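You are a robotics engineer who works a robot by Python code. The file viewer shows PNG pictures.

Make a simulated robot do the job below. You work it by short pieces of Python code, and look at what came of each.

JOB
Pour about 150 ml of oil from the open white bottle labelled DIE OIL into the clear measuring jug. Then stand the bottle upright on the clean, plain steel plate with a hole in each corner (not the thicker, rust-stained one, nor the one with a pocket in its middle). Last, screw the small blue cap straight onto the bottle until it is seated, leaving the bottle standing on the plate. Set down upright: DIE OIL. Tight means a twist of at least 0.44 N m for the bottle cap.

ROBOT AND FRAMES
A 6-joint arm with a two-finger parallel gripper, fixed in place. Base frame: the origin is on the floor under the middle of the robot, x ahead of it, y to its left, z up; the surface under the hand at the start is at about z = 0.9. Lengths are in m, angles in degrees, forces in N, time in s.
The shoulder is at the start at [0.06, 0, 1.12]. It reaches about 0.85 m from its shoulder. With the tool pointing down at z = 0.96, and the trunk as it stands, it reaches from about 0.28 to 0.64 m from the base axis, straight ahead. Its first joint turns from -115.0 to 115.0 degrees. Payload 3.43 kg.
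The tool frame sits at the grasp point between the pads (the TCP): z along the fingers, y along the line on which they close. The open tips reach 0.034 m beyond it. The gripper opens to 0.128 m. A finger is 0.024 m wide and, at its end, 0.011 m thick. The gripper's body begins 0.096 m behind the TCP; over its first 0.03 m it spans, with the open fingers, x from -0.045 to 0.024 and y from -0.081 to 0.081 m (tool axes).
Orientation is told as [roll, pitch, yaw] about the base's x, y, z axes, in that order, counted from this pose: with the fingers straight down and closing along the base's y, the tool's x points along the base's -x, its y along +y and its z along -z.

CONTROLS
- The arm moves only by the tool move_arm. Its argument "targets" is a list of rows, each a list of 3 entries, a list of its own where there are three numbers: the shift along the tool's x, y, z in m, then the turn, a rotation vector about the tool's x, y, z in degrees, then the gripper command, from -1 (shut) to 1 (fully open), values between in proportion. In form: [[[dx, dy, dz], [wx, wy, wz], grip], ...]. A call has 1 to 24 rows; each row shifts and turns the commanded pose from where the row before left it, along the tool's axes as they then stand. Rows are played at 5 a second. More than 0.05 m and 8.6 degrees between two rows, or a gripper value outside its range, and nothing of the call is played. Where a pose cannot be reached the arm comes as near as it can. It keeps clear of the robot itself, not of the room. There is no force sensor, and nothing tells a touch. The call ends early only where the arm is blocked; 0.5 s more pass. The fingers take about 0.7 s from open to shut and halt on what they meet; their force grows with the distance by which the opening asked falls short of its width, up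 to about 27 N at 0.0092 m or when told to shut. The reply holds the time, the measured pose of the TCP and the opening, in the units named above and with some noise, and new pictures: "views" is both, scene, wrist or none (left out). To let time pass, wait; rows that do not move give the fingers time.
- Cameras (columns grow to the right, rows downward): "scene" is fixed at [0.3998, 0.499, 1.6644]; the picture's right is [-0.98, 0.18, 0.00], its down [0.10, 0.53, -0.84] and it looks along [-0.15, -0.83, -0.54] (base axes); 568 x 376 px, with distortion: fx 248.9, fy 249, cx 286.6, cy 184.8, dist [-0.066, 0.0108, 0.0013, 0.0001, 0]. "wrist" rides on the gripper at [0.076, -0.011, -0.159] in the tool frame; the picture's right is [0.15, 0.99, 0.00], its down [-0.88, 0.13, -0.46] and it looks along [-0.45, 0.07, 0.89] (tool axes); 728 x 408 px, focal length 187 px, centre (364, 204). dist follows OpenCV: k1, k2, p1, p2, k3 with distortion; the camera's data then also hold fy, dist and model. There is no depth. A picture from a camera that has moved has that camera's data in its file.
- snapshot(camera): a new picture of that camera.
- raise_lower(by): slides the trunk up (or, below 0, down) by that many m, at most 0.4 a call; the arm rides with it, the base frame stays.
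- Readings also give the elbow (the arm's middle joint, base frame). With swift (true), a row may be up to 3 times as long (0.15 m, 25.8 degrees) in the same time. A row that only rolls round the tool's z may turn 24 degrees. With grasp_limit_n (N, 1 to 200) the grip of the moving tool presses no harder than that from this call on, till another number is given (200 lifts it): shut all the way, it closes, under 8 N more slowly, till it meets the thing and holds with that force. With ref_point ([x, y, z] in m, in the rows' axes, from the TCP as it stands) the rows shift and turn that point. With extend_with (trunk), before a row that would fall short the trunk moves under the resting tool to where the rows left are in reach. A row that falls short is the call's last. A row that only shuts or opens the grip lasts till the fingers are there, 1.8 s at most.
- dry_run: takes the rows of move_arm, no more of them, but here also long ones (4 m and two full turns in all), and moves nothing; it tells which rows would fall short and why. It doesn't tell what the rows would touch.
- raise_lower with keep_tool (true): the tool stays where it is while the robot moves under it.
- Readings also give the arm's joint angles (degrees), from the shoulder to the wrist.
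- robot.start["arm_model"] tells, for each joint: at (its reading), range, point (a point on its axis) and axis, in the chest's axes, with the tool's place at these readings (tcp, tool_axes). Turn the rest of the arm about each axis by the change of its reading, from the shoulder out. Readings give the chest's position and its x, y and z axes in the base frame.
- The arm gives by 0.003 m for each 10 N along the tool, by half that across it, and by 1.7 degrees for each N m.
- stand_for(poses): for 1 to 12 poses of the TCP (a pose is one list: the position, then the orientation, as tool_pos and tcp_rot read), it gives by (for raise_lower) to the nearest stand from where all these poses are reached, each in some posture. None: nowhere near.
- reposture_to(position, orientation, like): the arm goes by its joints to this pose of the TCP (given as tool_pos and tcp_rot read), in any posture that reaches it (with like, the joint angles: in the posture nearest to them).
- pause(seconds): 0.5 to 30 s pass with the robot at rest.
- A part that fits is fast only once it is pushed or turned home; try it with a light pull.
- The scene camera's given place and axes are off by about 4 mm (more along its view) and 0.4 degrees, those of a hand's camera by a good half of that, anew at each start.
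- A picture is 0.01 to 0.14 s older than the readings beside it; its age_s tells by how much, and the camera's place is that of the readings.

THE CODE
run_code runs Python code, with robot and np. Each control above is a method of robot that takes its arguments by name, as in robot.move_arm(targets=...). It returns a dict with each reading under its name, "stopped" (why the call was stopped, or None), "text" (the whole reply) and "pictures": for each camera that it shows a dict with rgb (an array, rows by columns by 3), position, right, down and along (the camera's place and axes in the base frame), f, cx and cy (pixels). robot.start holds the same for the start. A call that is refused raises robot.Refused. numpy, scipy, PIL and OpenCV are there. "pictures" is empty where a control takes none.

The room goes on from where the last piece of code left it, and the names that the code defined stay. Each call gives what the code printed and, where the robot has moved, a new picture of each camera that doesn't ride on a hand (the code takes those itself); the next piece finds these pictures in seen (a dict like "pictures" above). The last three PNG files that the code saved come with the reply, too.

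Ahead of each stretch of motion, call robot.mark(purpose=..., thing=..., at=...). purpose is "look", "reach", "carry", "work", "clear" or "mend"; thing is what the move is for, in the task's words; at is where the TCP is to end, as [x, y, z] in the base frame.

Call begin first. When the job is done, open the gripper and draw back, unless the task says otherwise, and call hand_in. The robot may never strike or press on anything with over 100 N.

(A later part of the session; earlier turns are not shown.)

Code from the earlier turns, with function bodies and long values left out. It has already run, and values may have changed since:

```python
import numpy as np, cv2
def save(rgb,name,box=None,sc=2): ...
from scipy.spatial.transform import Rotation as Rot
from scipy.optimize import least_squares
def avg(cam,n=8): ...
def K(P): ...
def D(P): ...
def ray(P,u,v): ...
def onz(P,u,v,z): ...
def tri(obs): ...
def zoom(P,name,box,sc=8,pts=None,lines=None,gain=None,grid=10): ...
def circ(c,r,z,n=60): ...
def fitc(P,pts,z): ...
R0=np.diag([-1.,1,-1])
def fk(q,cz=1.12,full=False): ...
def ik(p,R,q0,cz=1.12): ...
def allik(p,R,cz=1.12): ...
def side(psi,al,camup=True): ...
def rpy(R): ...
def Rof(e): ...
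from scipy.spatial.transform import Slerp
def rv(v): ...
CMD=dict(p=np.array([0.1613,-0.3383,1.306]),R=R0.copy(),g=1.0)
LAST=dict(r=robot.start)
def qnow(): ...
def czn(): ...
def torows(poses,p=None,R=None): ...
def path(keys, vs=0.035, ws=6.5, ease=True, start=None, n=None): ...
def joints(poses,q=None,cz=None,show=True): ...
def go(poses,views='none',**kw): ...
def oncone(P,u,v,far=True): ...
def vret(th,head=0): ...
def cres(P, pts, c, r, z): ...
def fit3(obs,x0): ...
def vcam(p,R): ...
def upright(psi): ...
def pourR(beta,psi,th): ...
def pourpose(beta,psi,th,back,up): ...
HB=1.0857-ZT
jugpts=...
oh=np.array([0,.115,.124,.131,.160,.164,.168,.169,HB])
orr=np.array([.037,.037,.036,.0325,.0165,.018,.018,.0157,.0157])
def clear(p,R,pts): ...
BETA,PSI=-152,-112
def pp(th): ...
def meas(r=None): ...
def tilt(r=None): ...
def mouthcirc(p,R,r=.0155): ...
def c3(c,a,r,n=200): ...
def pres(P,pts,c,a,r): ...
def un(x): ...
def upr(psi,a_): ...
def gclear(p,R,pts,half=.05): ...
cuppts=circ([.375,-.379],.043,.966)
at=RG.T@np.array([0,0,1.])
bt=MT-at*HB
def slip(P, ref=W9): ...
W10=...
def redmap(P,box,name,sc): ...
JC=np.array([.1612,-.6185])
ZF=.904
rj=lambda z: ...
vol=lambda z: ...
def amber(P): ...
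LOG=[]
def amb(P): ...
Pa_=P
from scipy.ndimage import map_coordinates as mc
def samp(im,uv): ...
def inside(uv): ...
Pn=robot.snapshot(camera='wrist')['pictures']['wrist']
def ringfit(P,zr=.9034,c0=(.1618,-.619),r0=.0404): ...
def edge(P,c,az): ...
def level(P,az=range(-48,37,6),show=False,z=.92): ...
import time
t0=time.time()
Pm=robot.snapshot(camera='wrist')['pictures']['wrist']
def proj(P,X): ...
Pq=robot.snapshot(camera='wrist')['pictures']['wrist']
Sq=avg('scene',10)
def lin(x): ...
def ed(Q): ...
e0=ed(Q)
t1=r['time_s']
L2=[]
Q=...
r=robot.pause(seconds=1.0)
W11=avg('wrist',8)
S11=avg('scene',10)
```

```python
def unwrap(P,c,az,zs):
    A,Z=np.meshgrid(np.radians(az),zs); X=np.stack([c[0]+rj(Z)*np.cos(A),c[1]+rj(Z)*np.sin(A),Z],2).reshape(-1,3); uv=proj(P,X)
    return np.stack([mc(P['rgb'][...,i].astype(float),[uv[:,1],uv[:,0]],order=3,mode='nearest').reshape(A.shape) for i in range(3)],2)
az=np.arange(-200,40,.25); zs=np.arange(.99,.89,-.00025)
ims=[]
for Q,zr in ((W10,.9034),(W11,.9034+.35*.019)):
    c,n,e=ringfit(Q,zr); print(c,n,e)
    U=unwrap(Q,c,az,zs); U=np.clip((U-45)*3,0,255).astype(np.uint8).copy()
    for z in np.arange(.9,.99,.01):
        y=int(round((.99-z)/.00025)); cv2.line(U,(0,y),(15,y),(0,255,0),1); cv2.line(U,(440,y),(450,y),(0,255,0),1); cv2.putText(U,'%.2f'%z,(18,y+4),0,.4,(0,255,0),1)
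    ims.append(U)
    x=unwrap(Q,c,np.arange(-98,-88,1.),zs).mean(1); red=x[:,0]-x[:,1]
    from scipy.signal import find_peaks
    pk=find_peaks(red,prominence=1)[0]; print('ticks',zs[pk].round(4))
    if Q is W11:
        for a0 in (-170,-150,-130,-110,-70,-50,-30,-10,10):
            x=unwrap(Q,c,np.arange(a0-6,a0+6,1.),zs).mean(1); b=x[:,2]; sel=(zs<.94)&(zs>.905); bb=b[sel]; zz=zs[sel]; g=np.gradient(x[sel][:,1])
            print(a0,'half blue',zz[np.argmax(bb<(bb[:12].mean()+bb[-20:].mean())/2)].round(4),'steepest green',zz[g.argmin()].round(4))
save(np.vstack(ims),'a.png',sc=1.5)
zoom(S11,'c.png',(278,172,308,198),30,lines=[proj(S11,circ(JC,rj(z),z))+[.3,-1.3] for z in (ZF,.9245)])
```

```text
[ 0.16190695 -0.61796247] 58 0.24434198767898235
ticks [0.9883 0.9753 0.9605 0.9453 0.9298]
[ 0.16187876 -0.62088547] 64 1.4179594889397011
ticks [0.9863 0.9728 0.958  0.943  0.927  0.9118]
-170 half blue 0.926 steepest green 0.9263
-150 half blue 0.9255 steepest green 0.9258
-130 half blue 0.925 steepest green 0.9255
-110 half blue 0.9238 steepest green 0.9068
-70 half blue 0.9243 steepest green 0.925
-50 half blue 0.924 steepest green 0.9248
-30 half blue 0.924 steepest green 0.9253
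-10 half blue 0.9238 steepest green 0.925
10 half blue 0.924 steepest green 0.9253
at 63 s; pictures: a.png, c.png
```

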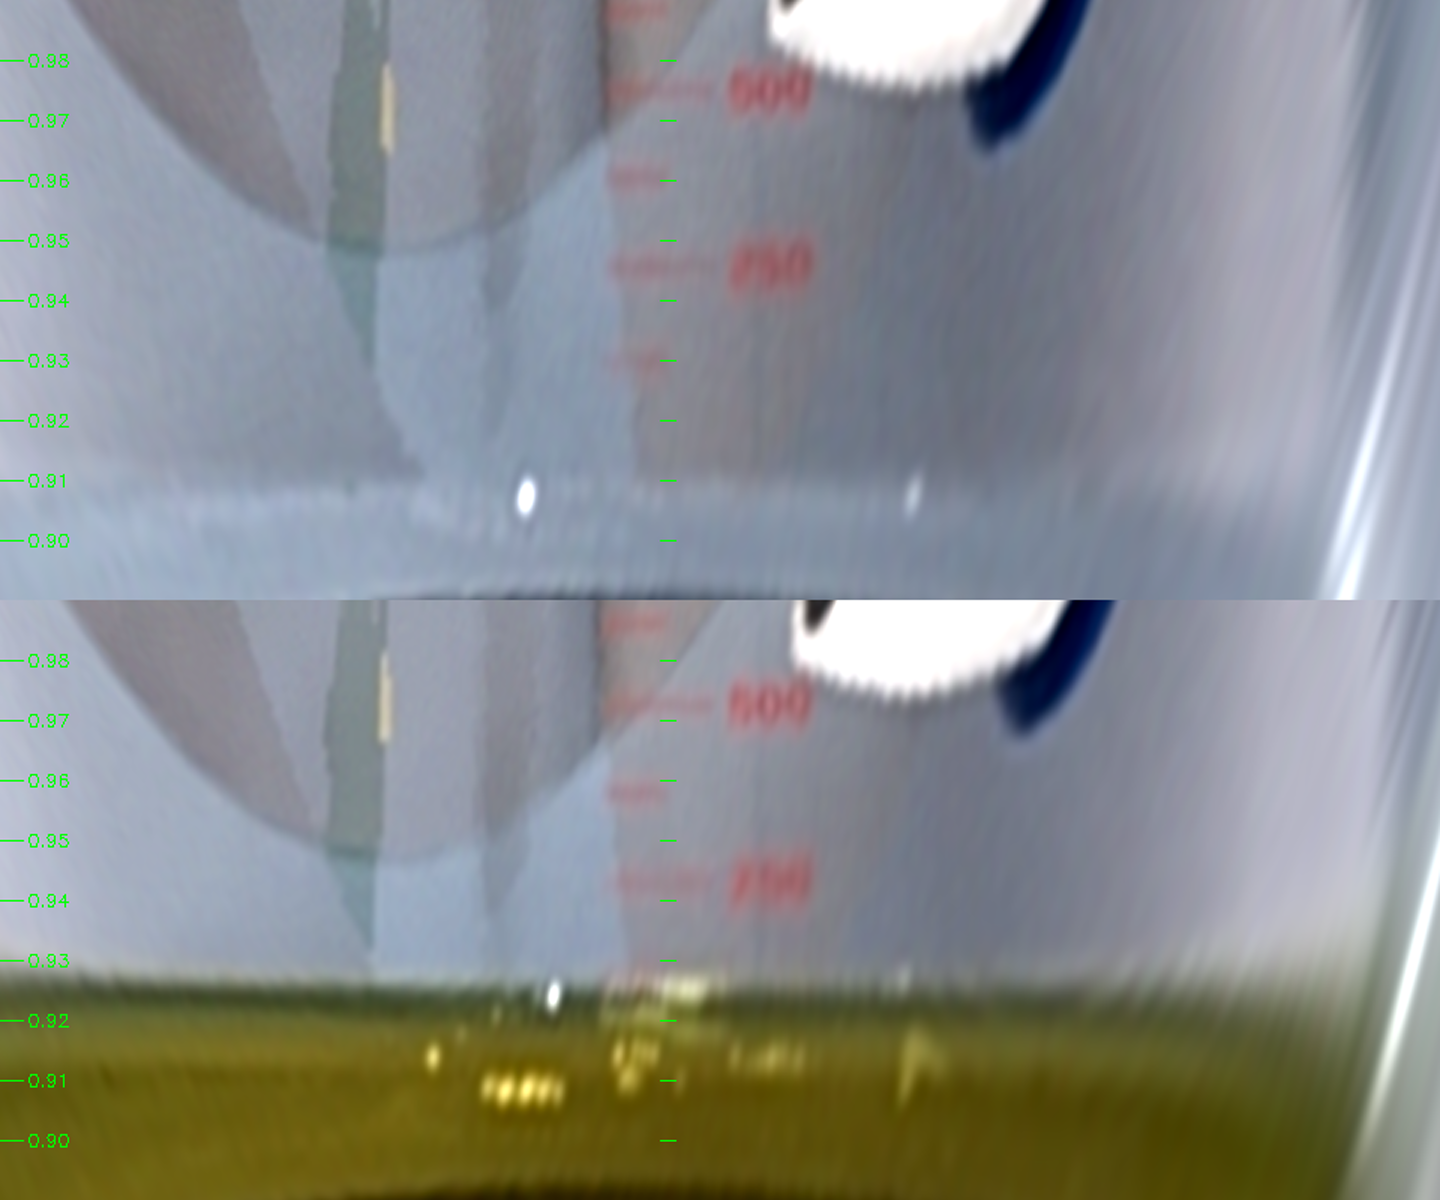

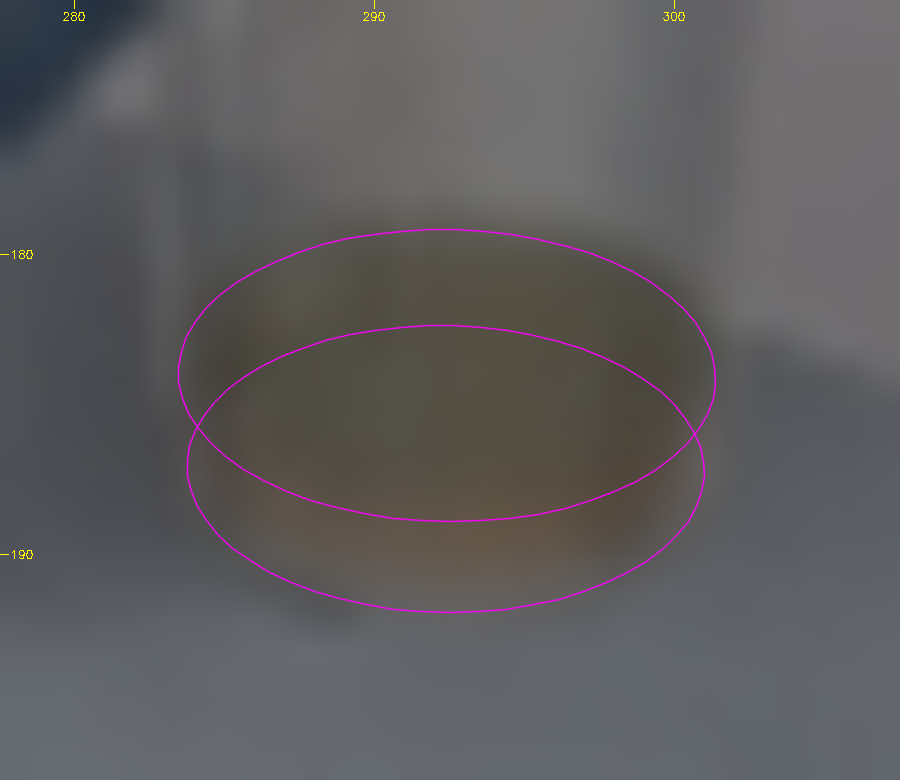

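```python
PL=np.array([.2965,-.1345]); ZP=.919
def holdat(xy,zb,psi):
    R=upright(psi); return np.array([*xy,zb])-R@bt,R,-1
keys=[(*pp(54),-1),(*pourpose(BETA,-113,38,.075,.092),-1),(pourpose(BETA,-115,18,.14,.11)[0]+[-.008,.04,0],pourR(BETA,-115,18),-1),holdat((.305,-.40),.995,-118),holdat((.299,-.25),.99,-122),holdat(PL+[0,-.02],.965,-124),holdat(PL,.945,-124)]
P6=path(keys,vs=.03,ws=6)
qq=joints(P6,show=False); ok=True
for (p,R,g),q in zip(P6,qq):
    cl=np.r_[clear(p,R,jugpts),clear(p,R,cuppts)]; ok&=cl.min()>.012
    print(p.round(3),q.round(0),round(np.degrees(np.arccos(min(1,(R@at)[2])))),cl.round(3))
t=robot.dry_run(targets=torows(P6[:24]))['text']; print(len(P6),t,ok)
if ok and 'every row' in t:
    robot.mark(purpose='carry',thing='DIE OIL bottle to the plain steel plate',at=holdat(PL,ZP,-124)[0].tolist())
    r=go(P6); W12=avg('wrist',6); S12=avg('scene',8); print(slip(W12))
    save(W12['rgb'],'w.png',sc=2); zoom(S12,'s.png',(240,190,340,290),10)
```

```text
[ 0.278 -0.554  1.067] [  72.   26.   89.   15.   30. -129.] 61 [0.012 0.029 0.108 0.153]
[ 0.279 -0.553  1.062] [  69.   26.   91.    3.   27. -119.] 55 [0.014 0.026 0.105 0.156]
[ 0.283 -0.551  1.061] [  66.   26.   91.  -12.   27. -107.] 49 [0.018 0.027 0.103 0.15 ]
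[ 0.294 -0.547  1.061] [ 61.  26.  91. -27.  29. -93.] 44 [0.027 0.034 0.096 0.14 ]
[ 0.303 -0.54   1.061] [ 57.  27.  92. -40.  32. -82.] 38 [0.037 0.042 0.088 0.131]
[ 0.312 -0.529  1.059] [ 53.  28.  92. -50.  37. -72.] 32 [0.048 0.053 0.077 0.12 ]
[ 0.319 -0.513  1.057] [ 49.  28.  94. -59.  42. -65.] 26 [0.064 0.069 0.061 0.11 ]
[ 0.324 -0.493  1.054] [ 44.  29.  96. -65.  48. -59.] 20 [0.081 0.088 0.045 0.102]
[ 0.324 -0.471  1.055] [ 40.  29.  99. -69.  54. -55.] 15 [0.099 0.107 0.032 0.096]
[ 0.318 -0.443  1.06 ] [ 36.  28. 103. -71.  61. -51.] 9 [0.122 0.131 0.028 0.09 ]
[ 0.311 -0.412  1.064] [ 31.  27. 107. -72.  68. -48.] 3 [0.147 0.155 0.029 0.084]
[ 0.308 -0.383  1.065] [ 27.  27. 110. -72.  73. -46.] 0 [0.173 0.179 0.029 0.077]
[ 0.306 -0.354  1.065] [ 23.  26. 112. -69.  75. -43.] 0 [0.2   0.203 0.029 0.074]
[ 0.305 -0.324  1.064] [ 19.  24. 115. -66.  78. -41.] 0 [0.225 0.228 0.029 0.073]
[ 0.304 -0.295  1.063] [ 15.  24. 116. -63.  80. -39.] 0 [0.252 0.255 0.039 0.073]
[ 0.304 -0.266  1.062] [ 11.  23. 117. -59.  83. -37.] 0 [0.278 0.281 0.057 0.077]
[ 0.303 -0.237  1.06 ] [  7.  23. 118. -55.  85. -35.] 0 [0.305 0.305 0.08  0.088]
[ 0.302 -0.207  1.055] [  2.  23. 118. -52.  87. -32.] 0 [0.333 0.331 0.105 0.105]
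[ 0.301 -0.178  1.048] [ -2.  25. 118. -48.  89. -29.] 0 [0.36  0.356 0.131 0.125]
[ 0.301 -0.152  1.037] [ -6.  27. 118. -44.  90. -26.] 0 [0.385 0.38  0.155 0.144]
[ 0.301 -0.136  1.024] [ -8.  29. 117. -42.  89. -24.] 0 [0.401 0.396 0.17  0.155]
[ 0.301 -0.129  1.016] [ -9.  30. 117. -41.  89. -23.] 0 [0.407 0.402 0.177 0.159]
22 every row is in reach True
t 67.8 pos [0.3014, -0.1278, 1.014] err mm [ 0.6  1.2 -1.5] deg [-0.   -0.   -0.06] gap 0.0707 q [-9.4, 30.8, 0.0, 116.9, -41.3, 88.8, -22.7] cz 1.1193
(-1, 0, 0.99)
at 68 s; pictures: scene, w.png, s.png
```

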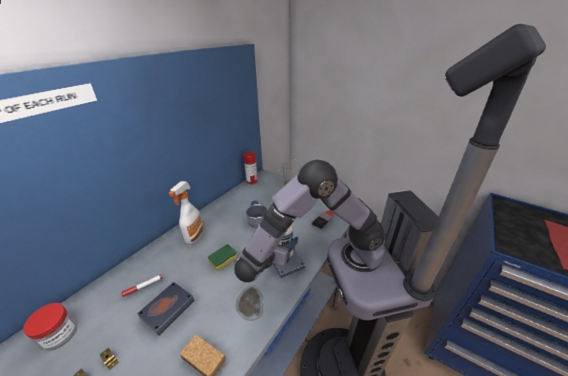

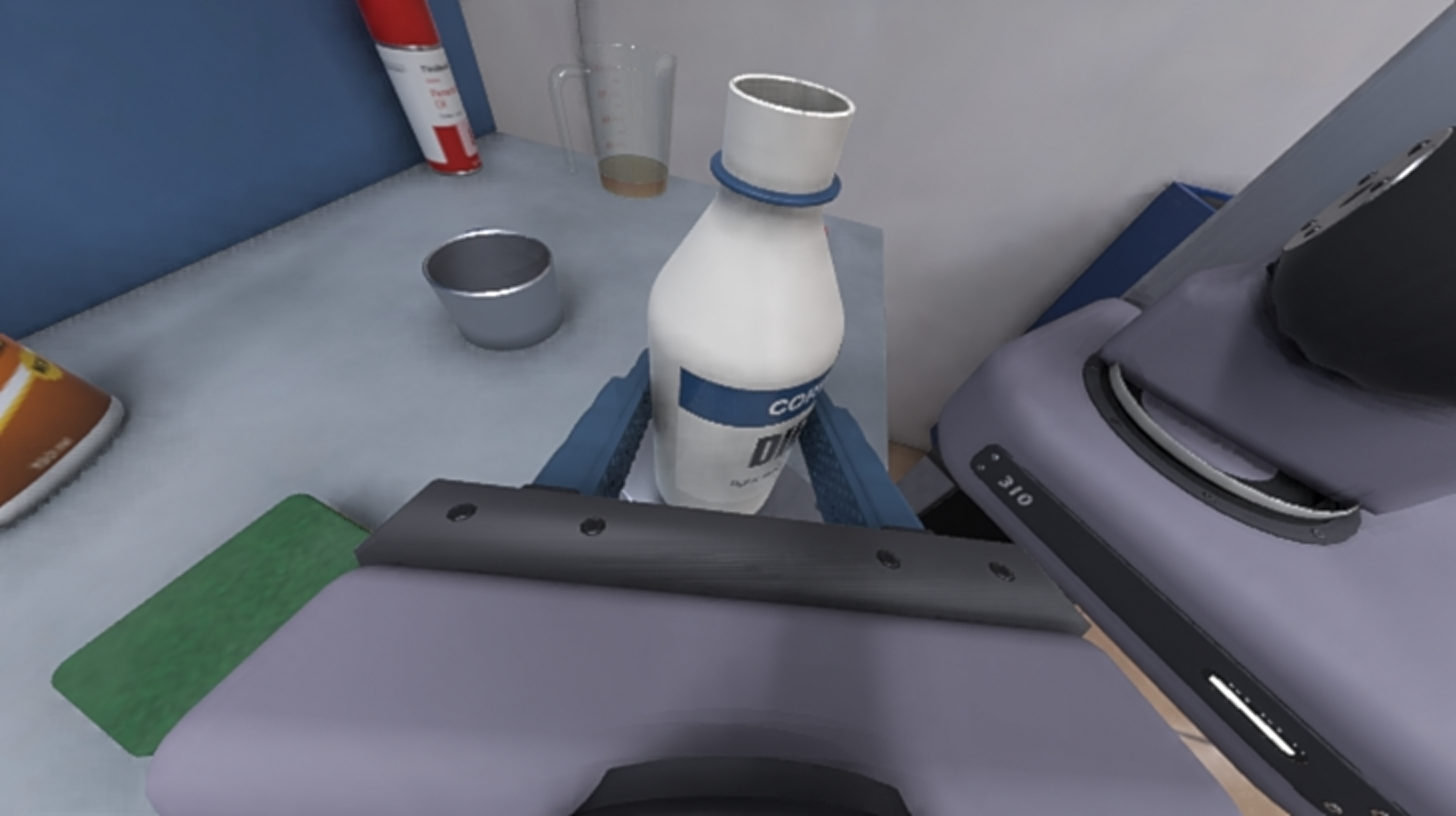

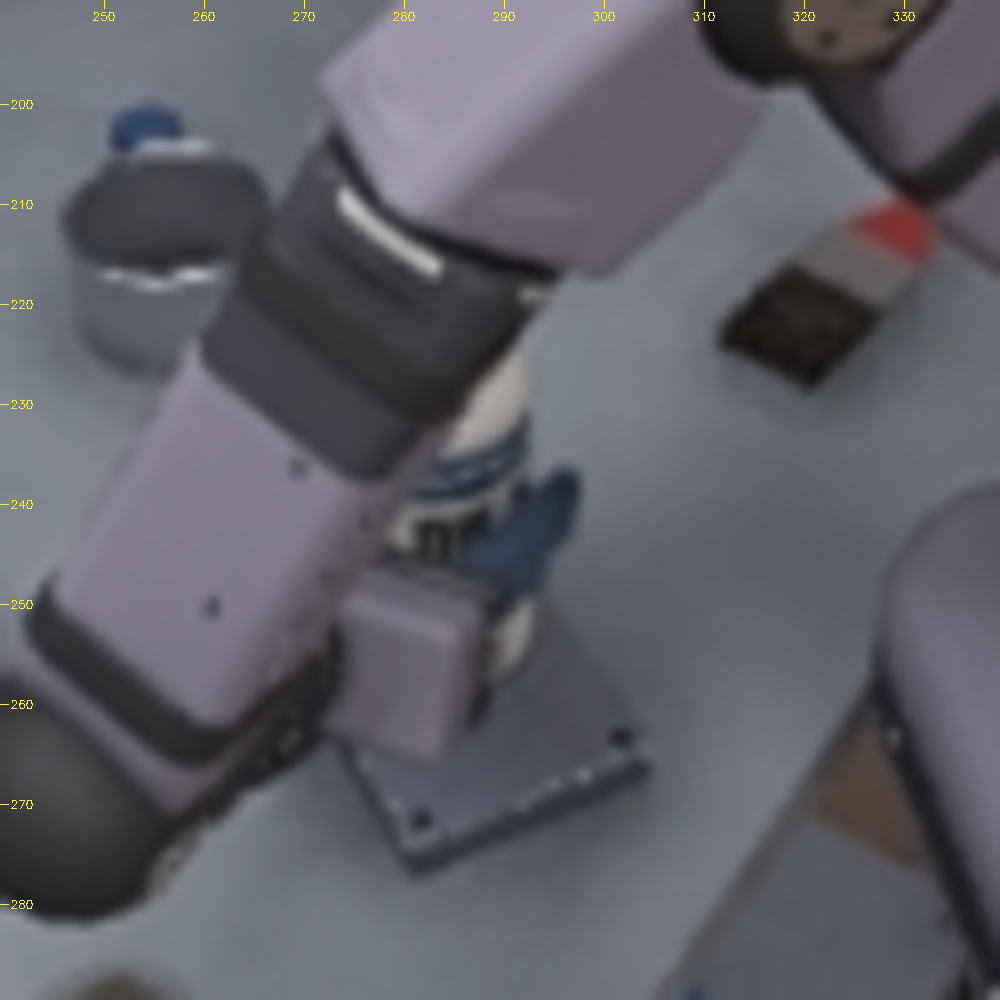

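```python
W12=avg('wrist',12)
zoom(W12,'a.png',(280,15,345,105),12,lines=[proj(W12,circ(JC,rj(z),z)) for z in (ZF,.9245,1.046)])
zoom(W12,'c.png',(290,50,345,105),18,gain=1)
ux=np.array([.0793,.0217]); ux/=np.linalg.norm(ux); uy=np.array([-ux[1],ux[0]])
def plate(c,z,hx=.05,hy=.0695): return [[*(c+ux*a*hx+uy*b*hy),z] for a,b in [(1,1),(1,-1),(-1,-1),(-1,1),(1,1)]]
p,R=meas(); b=p+R@bt; print(b)
zoom(W12,'b.png',(295,195,425,275),9,lines=[proj(W12,plate(PL,.919)),proj(W12,circ(b,.0368,b[2]+.003))])
```

```text
[ 0.29712129 -0.13325826  0.9435    ]
at 68 s; pictures: a.png, c.png, b.png
```

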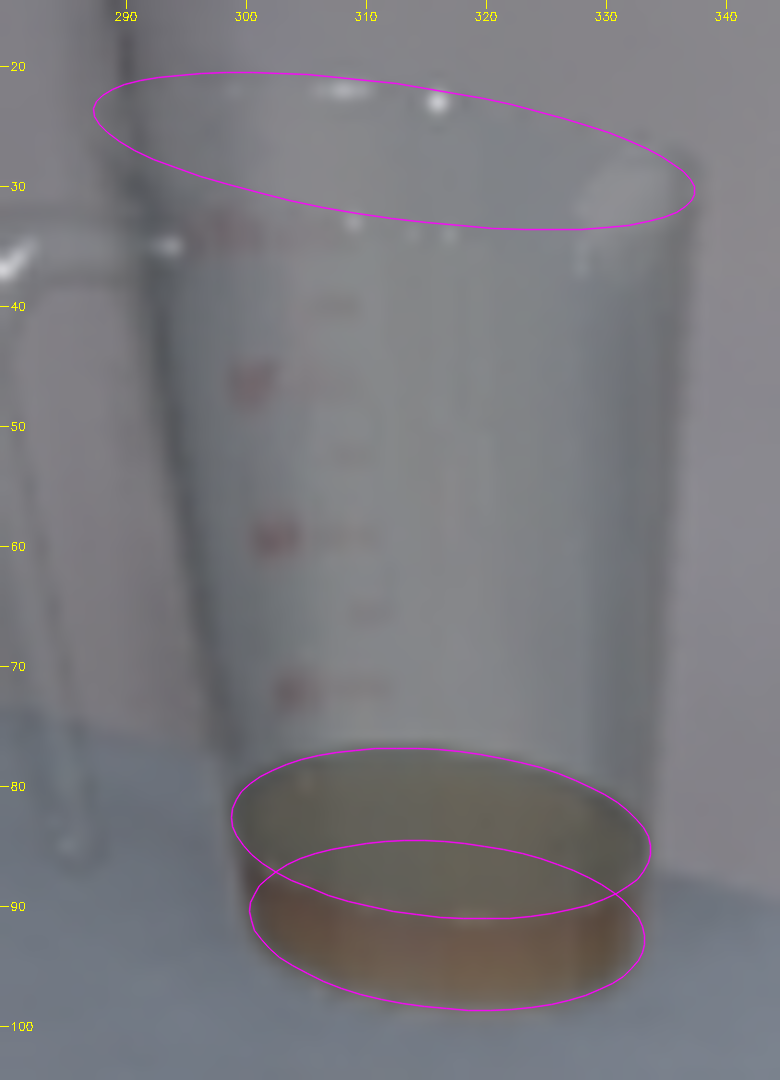

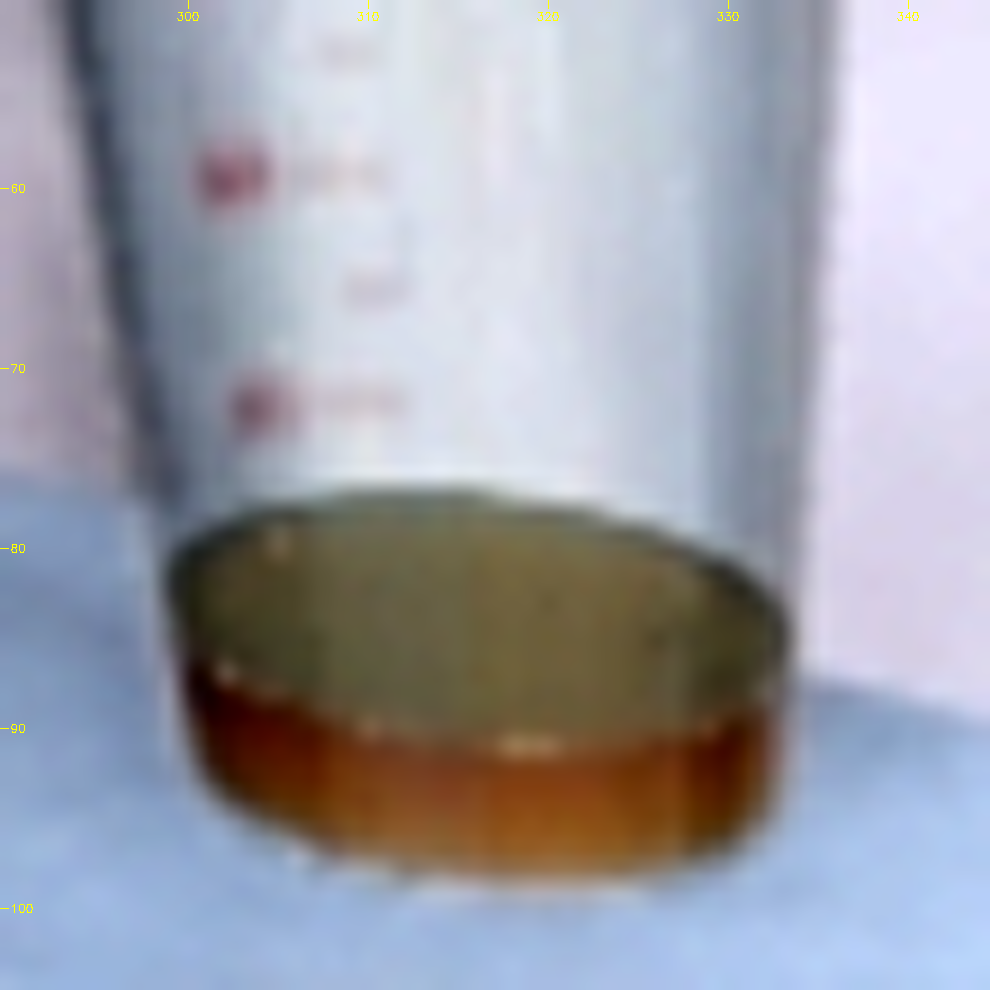

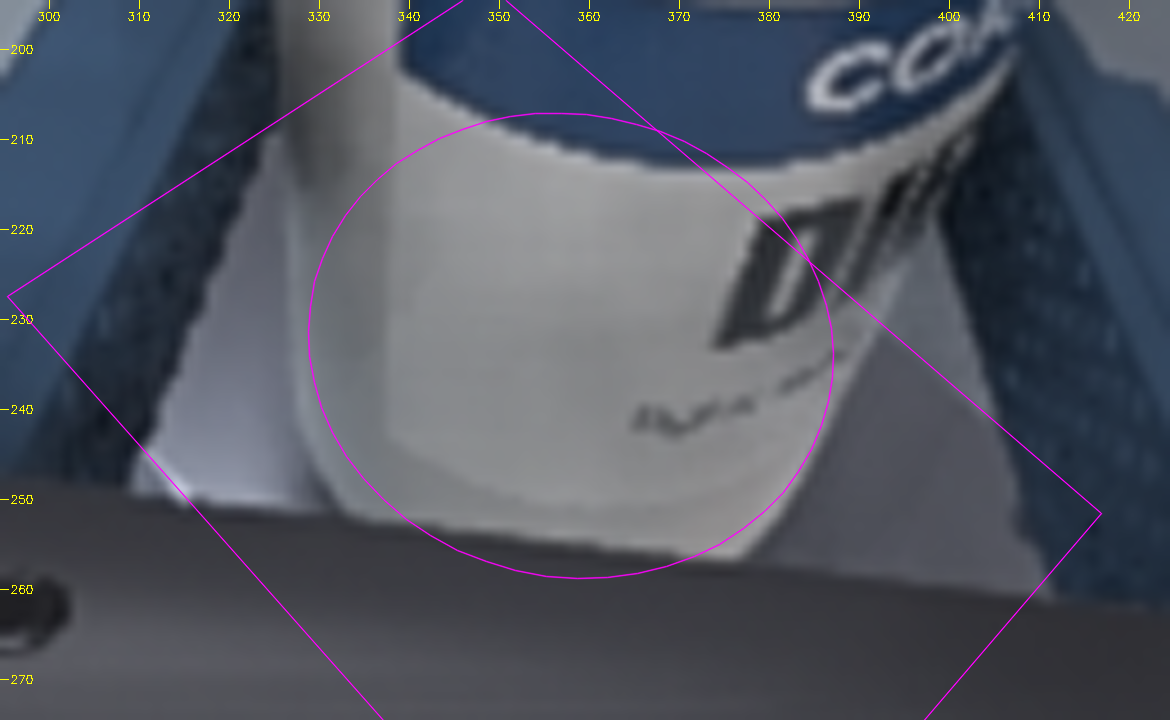

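```python
r=go([holdat(PL,z,-124) for z in (.938,.930,.924,.921,.919)])
zb=.919
while True:
    p,R=meas(); e=p[2]-CMD['p'][2]; print('base z',(p+R@bt)[2].round(4),'err',round(e*1000,1))
    if e>.0008 or zb<.909: break
    zb-=.003; r=go([holdat(PL,zb,-124)])
W13=avg('wrist',4); print(slip(W13))
```

```text
t 69.0 pos [0.3013, -0.1291, 0.9904] err mm [ 0.5 -0.1  0.9] deg [-0.08  0.06 -0.06] gap 0.0707 q [-9.2, 34.5, 0.0, 116.6, -41.6, 86.2, -20.4] cz 1.1196
base z 0.9199 err 0.9
(-1, 0, 0.99)
at 69 s; pictures: scene
```

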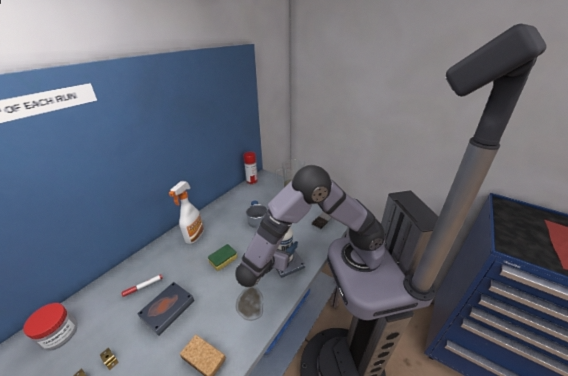

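```python
zb=.9165; r=go([holdat(PL,zb,-124)])
p,R=meas(); print((p+R@bt).round(4), (fk(qnow(),czn())[0]+R@bt).round(4))
W14=avg('wrist',4); print(slip(W14),(W14['position']-W13['position']).round(4))
def shift(A,B,box):
    x0,y0,x1,y1=box; a=A['rgb'][y0:y1,x0:x1].mean(2).astype(np.float32); b=B['rgb'][y0:y1,x0:x1].mean(2).astype(np.float32)
    M=np.eye(2,3,dtype=np.float32); cc,M=cv2.findTransformECC(a,b,M,cv2.MOTION_TRANSLATION,(3,100,1e-6),None,3); return M[:,2].round(2)
print('cup shift',shift(W13,W14,(200,105,300,205)),'ring',shift(W13,W14,(365,60,420,115)))
```

```text
t 69.4 pos [0.3012, -0.1289, 0.9905] err mm [0.4 0.1 3.5] deg [-0.32  0.07  0.02] gap 0.0707 q [-9.3, 34.6, 0.0, 116.6, -41.6, 86.2, -20.3] cz 1.1198
[ 0.2968 -0.1348  0.92  ] [ 0.2976 -0.1347  0.9204]
(-1, 0, 0.99) [-0.0019  0.      0.0002]
cup shift [0.18 0.18] ring [ 0.02 -0.01]
at 69 s; pictures: scene
```

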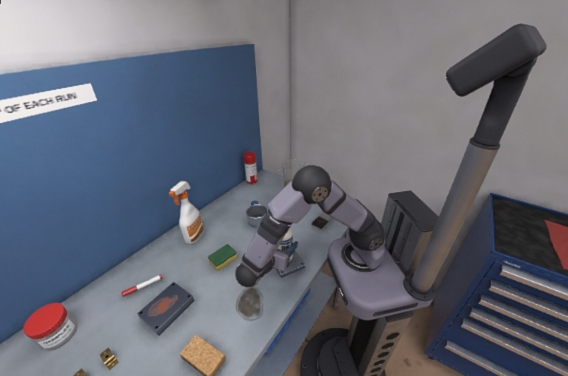

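```python
pR,RR=meas(); BP=(pR+RR@bt); ZP=.920; ZM=ZP+HB; print(BP,ZM)
botpts=np.vstack([circ(BP,np.interp(h,oh,orr),ZP+h) for h in np.linspace(0,HB,30)])
CP=np.array([.379,-.504]); rad=CP-[.06,0]; rad/=np.linalg.norm(rad); azr=np.degrees(np.arctan2(rad[1],rad[0]))
def down(yaw): return rv([0,0,yaw])@R0
def capR(lean): return rv(np.array([rad[1],-rad[0],0])*lean)@down(azr+90)
print(capR(4).round(3))
for lean in (2,3,4,5,6):
    R=capR(lean); print(lean,ik(np.array([*CP,.904])-.034*R[:,2],R,[58,60,30,0,90,-90]))
Rr=CMD['R']; p0=CMD['p']+[0,0,.004]
Rh=capR(11); ph=np.array([*CP,.904])-.034*capR(4)[:,2]+[-.008*rad[0],-.008*rad[1],.06]
slr=Slerp([0,1],Rot.from_matrix([Rr,Rh]))
keys=[(p0-.045*Rr[:,2]+[0,0,.003],Rr,.75),(p0-.10*Rr[:,2]+[.012,-.004,.015],slr(.1).as_matrix(),.75),(np.array([.415,-.12,1.085]),slr(.42).as_matrix(),.5),(np.array([.415,-.26,1.085]),slr(.72).as_matrix(),.2),(np.array([.39,-.42,1.05]),slr(.93).as_matrix(),0),(ph,Rh,-.05)]
P7=[(p0,Rr,.75),(p0,Rr,.75)]+path(keys,vs=.032,ws=7,start=(p0,Rr,.75))
qq=joints(P7,show=False)
for (p,R,g),q in zip(P7,qq): print(p.round(3),q.round(0),[round(gclear(p,R,x,half=.032*(g+1)),3) for x in (botpts,cuppts,jugpts)])
print(len(P7),robot.dry_run(targets=torows(P7[:24]))['text'])
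```

```text
[ 0.29684537 -0.13475508  0.9200365 ] 1.1047000000000002
[[-0.845 -0.534  0.037]
 [-0.535  0.843 -0.059]
 [ 0.    -0.07  -0.998]]
2 (array([ 5.76738912e+01,  6.43285172e+01,  3.75683981e+01,  5.08468804e-03,
        7.60928432e+01, -8.99952231e+01]), np.float64(1.9381170418392392e-13))
3 (array([ 5.76738887e+01,  6.22049100e+01,  4.17010037e+01,  5.38907384e-03,
        7.30838448e+01, -8.99953874e+01]), np.float64(5.387194999270338e-13))
4 (array([ 5.76738861e+01,  6.03496827e+01,  4.53175037e+01,  5.68068979e-03,
        7.03225720e+01, -8.99955552e+01]), np.float64(5.169386590287658e-13))
5 (array([ 5.76738835e+01,  5.86831118e+01,  4.85762211e+01,  5.96697913e-03,
        6.77304255e+01, -8.99957289e+01]), np.float64(2.811039909039582e-13))
6 (array([ 5.76738809e+01,  5.71595896e+01,  5.15679226e+01,  6.25260577e-03,
        6.52622461e+01, -8.99959103e+01]), np.float64(3.2244224746229684e-13))
[ 0.301 -0.129  0.991] [ -9.  34. 117. -42.  86. -20.] [np.float64(0.019), np.float64(0.141), np.float64(0.401)]
[ 0.301 -0.129  0.991] [ -9.  34. 117. -42.  86. -20.] [np.float64(0.019), np.float64(0.141), np.float64(0.401)]
[ 0.308 -0.117  0.998] [-11.  34. 115. -40.  88. -21.] [np.float64(0.018), np.float64(0.152), np.float64(0.414)]
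[ 0.324 -0.095  1.013] [-14.  34. 110. -38.  93. -23.] [np.float64(0.02), np.float64(0.176), np.float64(0.439)]
[ 0.342 -0.072  1.03 ] [-15.  33. 104. -35.  96. -25.] [np.float64(0.032), np.float64(0.202), np.float64(0.466)]
[ 0.362 -0.058  1.047] [-16.  33.  99. -34.  99. -26.] [np.float64(0.044), np.float64(0.221), np.float64(0.486)]
[ 0.382 -0.066  1.062] [-13.  30.  95. -33.  98. -29.] [np.float64(0.041), np.float64(0.222), np.float64(0.486)]
[ 0.402 -0.088  1.076] [ -8.  28.  92. -33.  95. -32.] [np.float64(0.037), np.float64(0.213), np.float64(0.474)]
[ 0.414 -0.114  1.085] [ -3.  25.  91. -32.  91. -35.] [np.float64(0.031), np.float64(0.199), np.float64(0.455)]
[ 0.415 -0.139  1.085] [  2.  22.  93. -31.  86. -37.] [np.float64(0.023), np.float64(0.179), np.float64(0.433)]
[ 0.415 -0.169  1.085] [  7.  20.  94. -30.  81. -41.] [np.float64(0.025), np.float64(0.157), np.float64(0.406)]
[ 0.415 -0.202  1.085] [ 13.  19.  94. -28.  77. -45.] [np.float64(0.041), np.float64(0.136), np.float64(0.378)]
[ 0.415 -0.236  1.085] [ 20.  18.  93. -26.  73. -50.] [np.float64(0.066), np.float64(0.119), np.float64(0.35)]
[ 0.415 -0.267  1.085] [ 25.  19.  91. -22.  70. -56.] [np.float64(0.087), np.float64(0.106), np.float64(0.324)]
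[ 0.413 -0.298  1.082] [ 30.  21.  88. -20.  68. -60.] [np.float64(0.101), np.float64(0.094), np.float64(0.298)]
[ 0.408 -0.329  1.077] [ 35.  23.  86. -17.  66. -65.] [np.float64(0.116), np.float64(0.076), np.float64(0.271)]
[ 0.403 -0.359  1.07 ] [ 40.  25.  83. -14.  64. -70.] [np.float64(0.134), np.float64(0.061), np.float64(0.243)]
[ 0.396 -0.389  1.061] [ 45.  28.  80. -11.  63. -75.] [np.float64(0.155), np.float64(0.052), np.float64(0.218)]
[ 0.391 -0.417  1.051] [ 49.  32.  76.  -7.  62. -80.] [np.float64(0.177), np.float64(0.047), np.float64(0.194)]
[ 0.385 -0.444  1.038] [ 52.  36.  71.  -5.  62. -83.] [np.float64(0.195), np.float64(0.03), np.float64(0.173)]
[ 0.38  -0.469  1.021] [ 55.  41.  67.  -2.  62. -87.] [np.float64(0.212), np.float64(0.014), np.float64(0.154)]
[ 0.375 -0.487  1.005] [ 57.  44.  63.  -1.  62. -89.] [np.float64(0.226), np.float64(0.024), np.float64(0.133)]
[ 0.373 -0.495  0.998] [ 58.  46.  61.   0.  62. -90.] [np.float64(0.233), np.float64(0.032), np.float64(0.121)]
23 every row is in reach
at 69 s; pictures: scene
```

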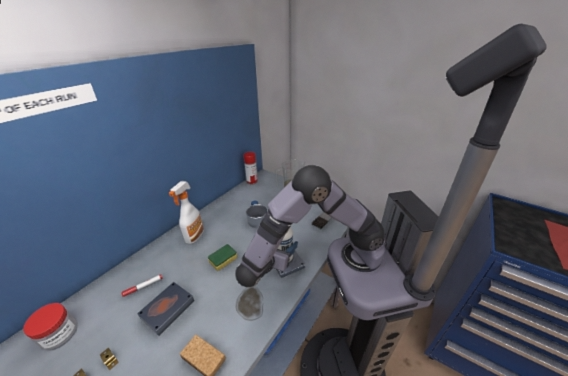

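```python
print(ik(np.array([*CP,.938]),capR(0),[58,60,30,0,90,-90]))
Rh=capR(3); ph=np.array([*(CP-.003*rad),.995]); slr=Slerp([0,1],Rot.from_matrix([Rr,Rh]))
keys=[(p0-.045*Rr[:,2]+[0,0,.003],Rr,.75),(p0-.10*Rr[:,2]+[.012,-.004,.015],slr(.1).as_matrix(),.75),(np.array([.42,-.12,1.085]),slr(.40).as_matrix(),.45),(np.array([.42,-.26,1.09]),slr(.68).as_matrix(),.15),(np.array([.39,-.44,1.062]),slr(.9).as_matrix(),0),(ph,Rh,-.05)]
P7=[(p0,Rr,.75),(p0,Rr,.75)]+path(keys,vs=.033,ws=7.3,start=(p0,Rr,.75))
qq=joints(P7,show=False); cl=np.array([[gclear(p,R,x,half=.032*(g+1)) for x in (botpts,cuppts,jugpts)] for p,R,g in P7]); print(cl.min(0),qq[-1])
t=robot.dry_run(targets=torows(P7[:24]))['text']; print(len(P7),t)
if cl.min()>.015 and 'every row' in t:
    robot.mark(purpose='clear',thing='DIE OIL bottle',at=P7[5][0].tolist())
    r=go(P7[:5]); W15=avg('wrist',6)
    robot.mark(purpose='reach',thing='small blue cap',at=[*CP,.938])
    r=go(P7[5:]); W16=avg('wrist',8); S16=avg('scene',8)
    save(W15['rgb'],'a.png',sc=2); save(W16['rgb'],'w.png',sc=2); zoom(S16,'s.png',(240,190,340,290),10)
```

```text
(array([ 5.76738962e+01,  7.03650840e+01,  2.58040085e+01,  4.35181029e-03,
        8.38206660e+01, -8.99948782e+01]), np.float64(2.581054948940366e-13))
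[0.01822651 0.02749495 0.11855387] [ 5.76738880e+01  6.03818100e+01  3.44079412e+01  4.48659753e-03
  8.22000072e+01 -8.99949332e+01]
23 every row is in reach
t 71.0 pos [0.3429, -0.0715, 1.0298] err mm [-0.1 -0.5 -1.2] deg [-0.01 -0.3   0.19] gap 0.1122 q [-15.3, 33.0, 0.0, 104.4, -35.2, 95.9, -24.7] cz 1.1203
t 75.2 pos [0.3766, -0.4994, 0.9934] err mm [-0.8  2.1 -1.6] deg [ 0.02 -0.22 -0.13] gap 0.0608 q [57.7, 59.0, 0.0, 37.2, 0.2, 80.7, -90.0] cz 1.1203
at 75 s; pictures: scene, a.png, w.png, s.png
```

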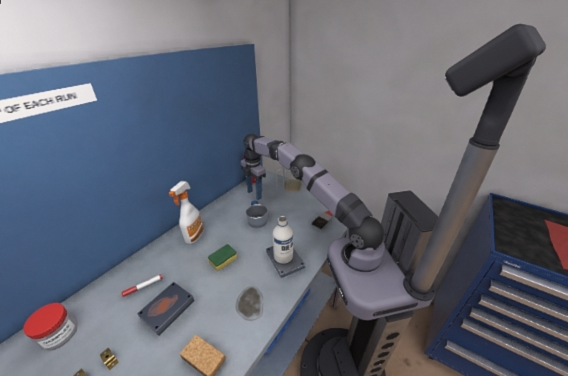

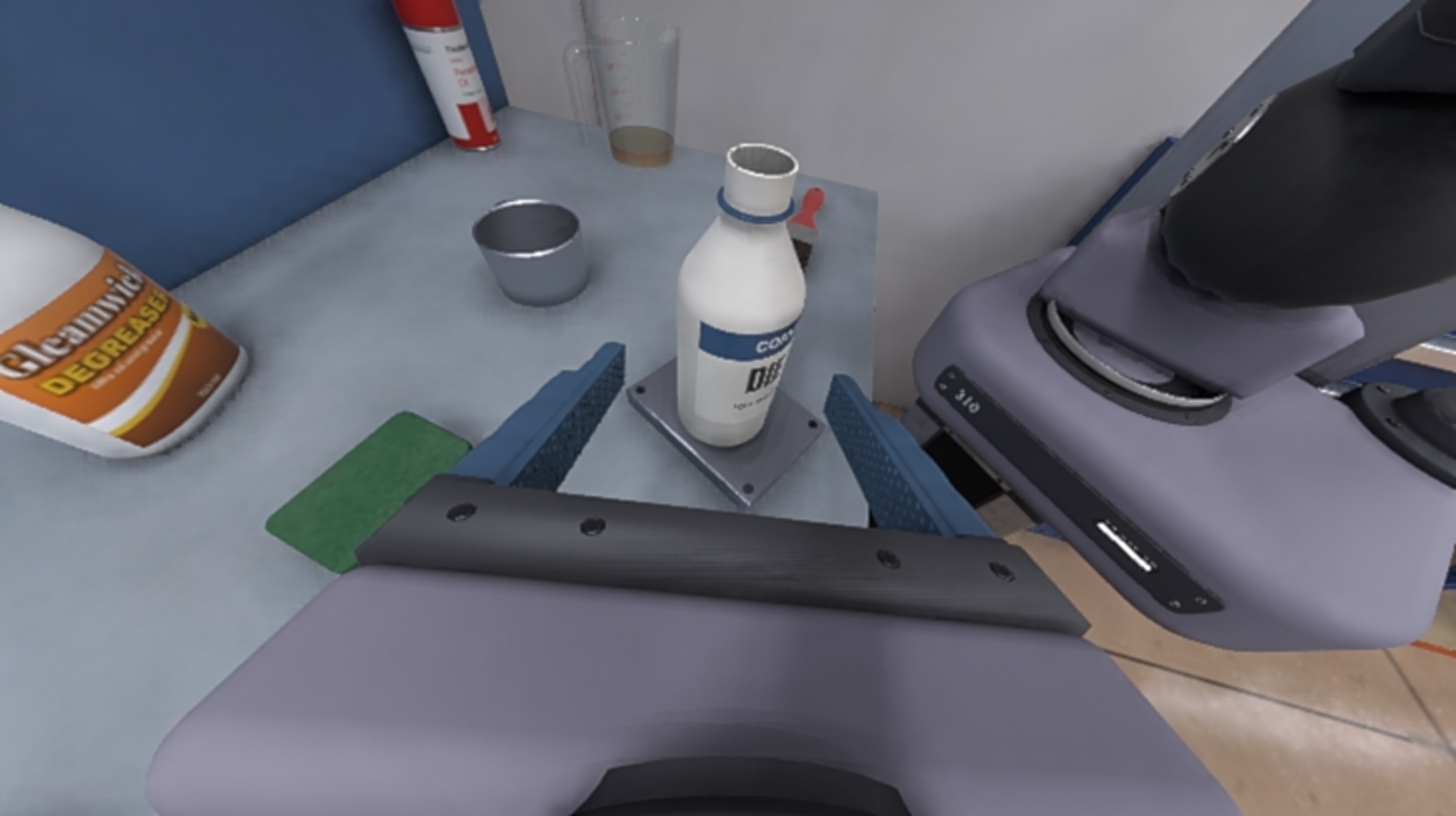

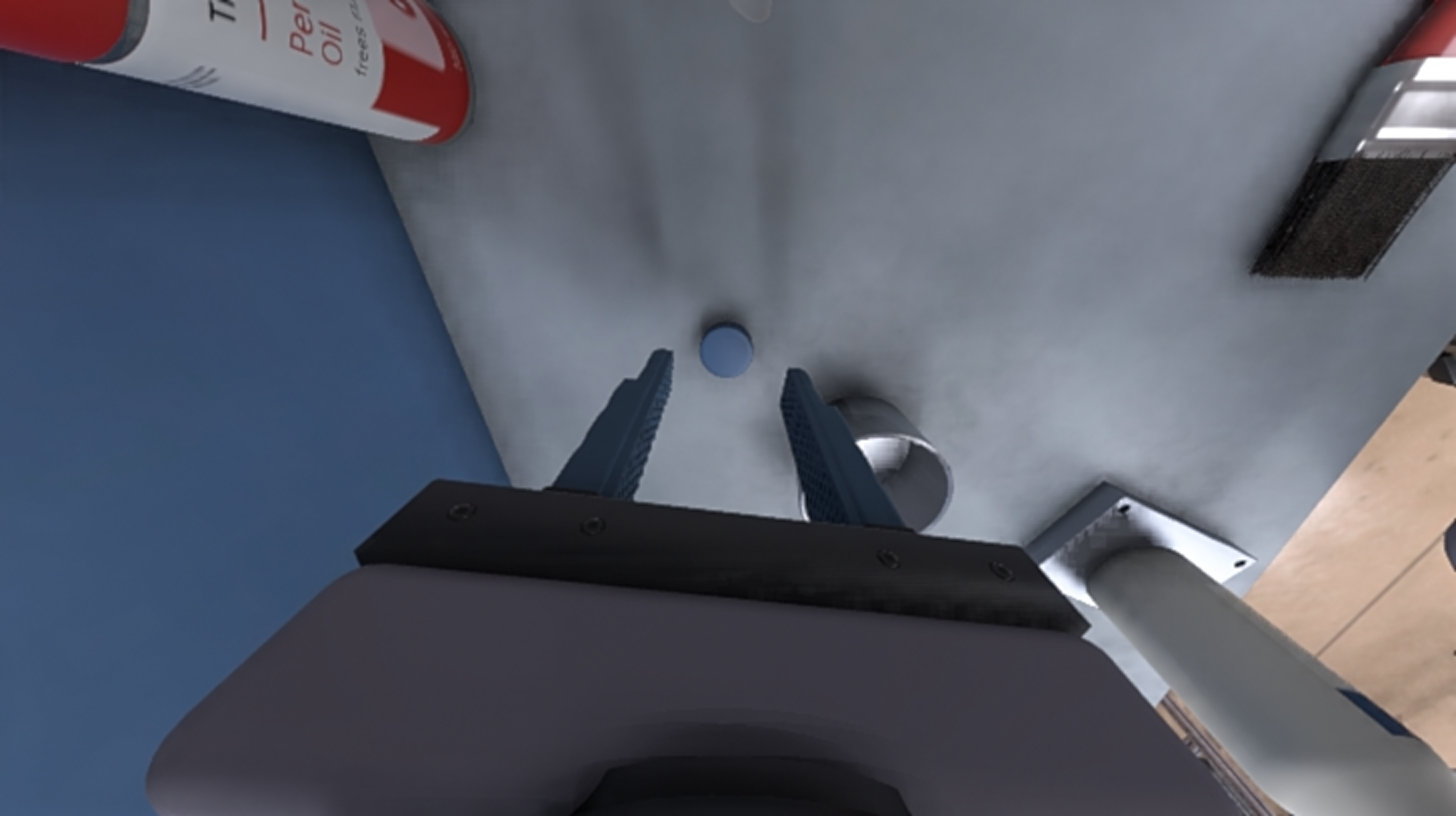

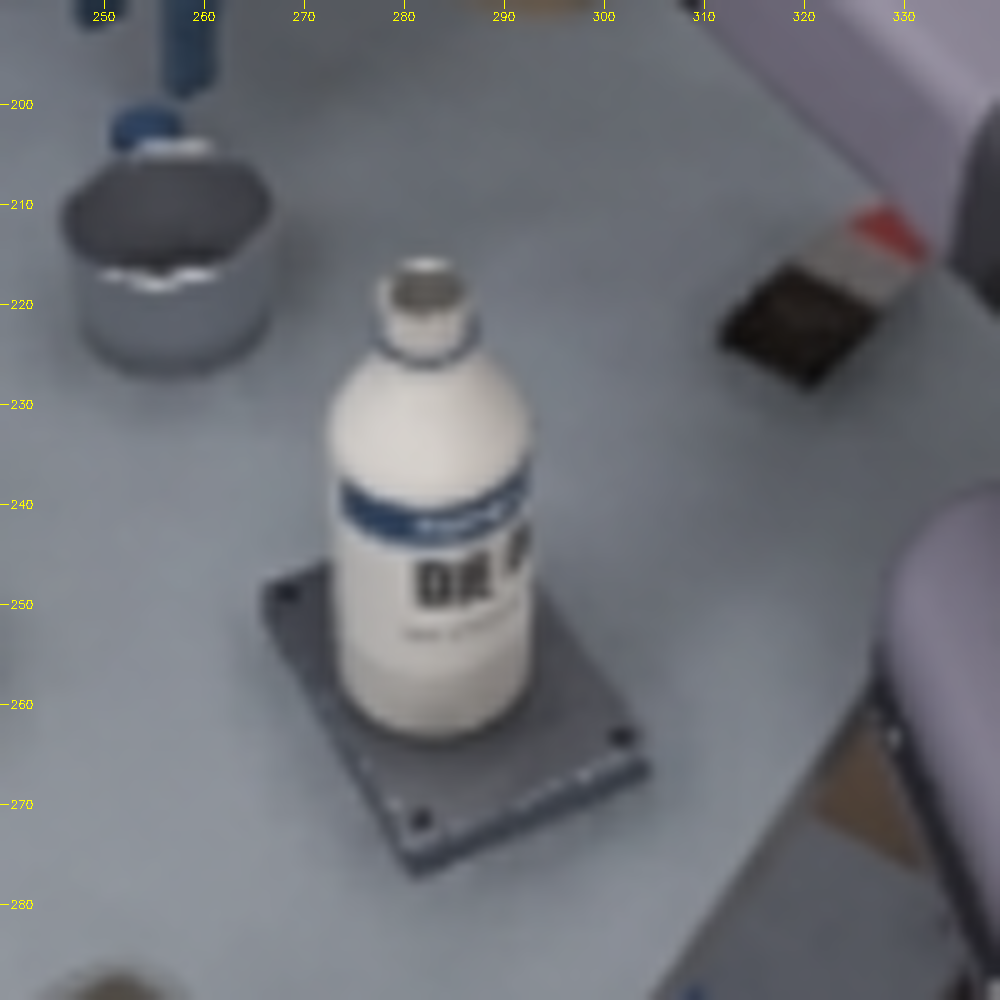

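```python
zoom(W16,'a.png',(340,152,386,198),20,gain=1)
zoom(W15,'b.png',(352,62,408,118),16)
zoom(W15,'c.png',(305,165,420,260),9)
```

```text
at 75 s; pictures: a.png, b.png, c.png
```

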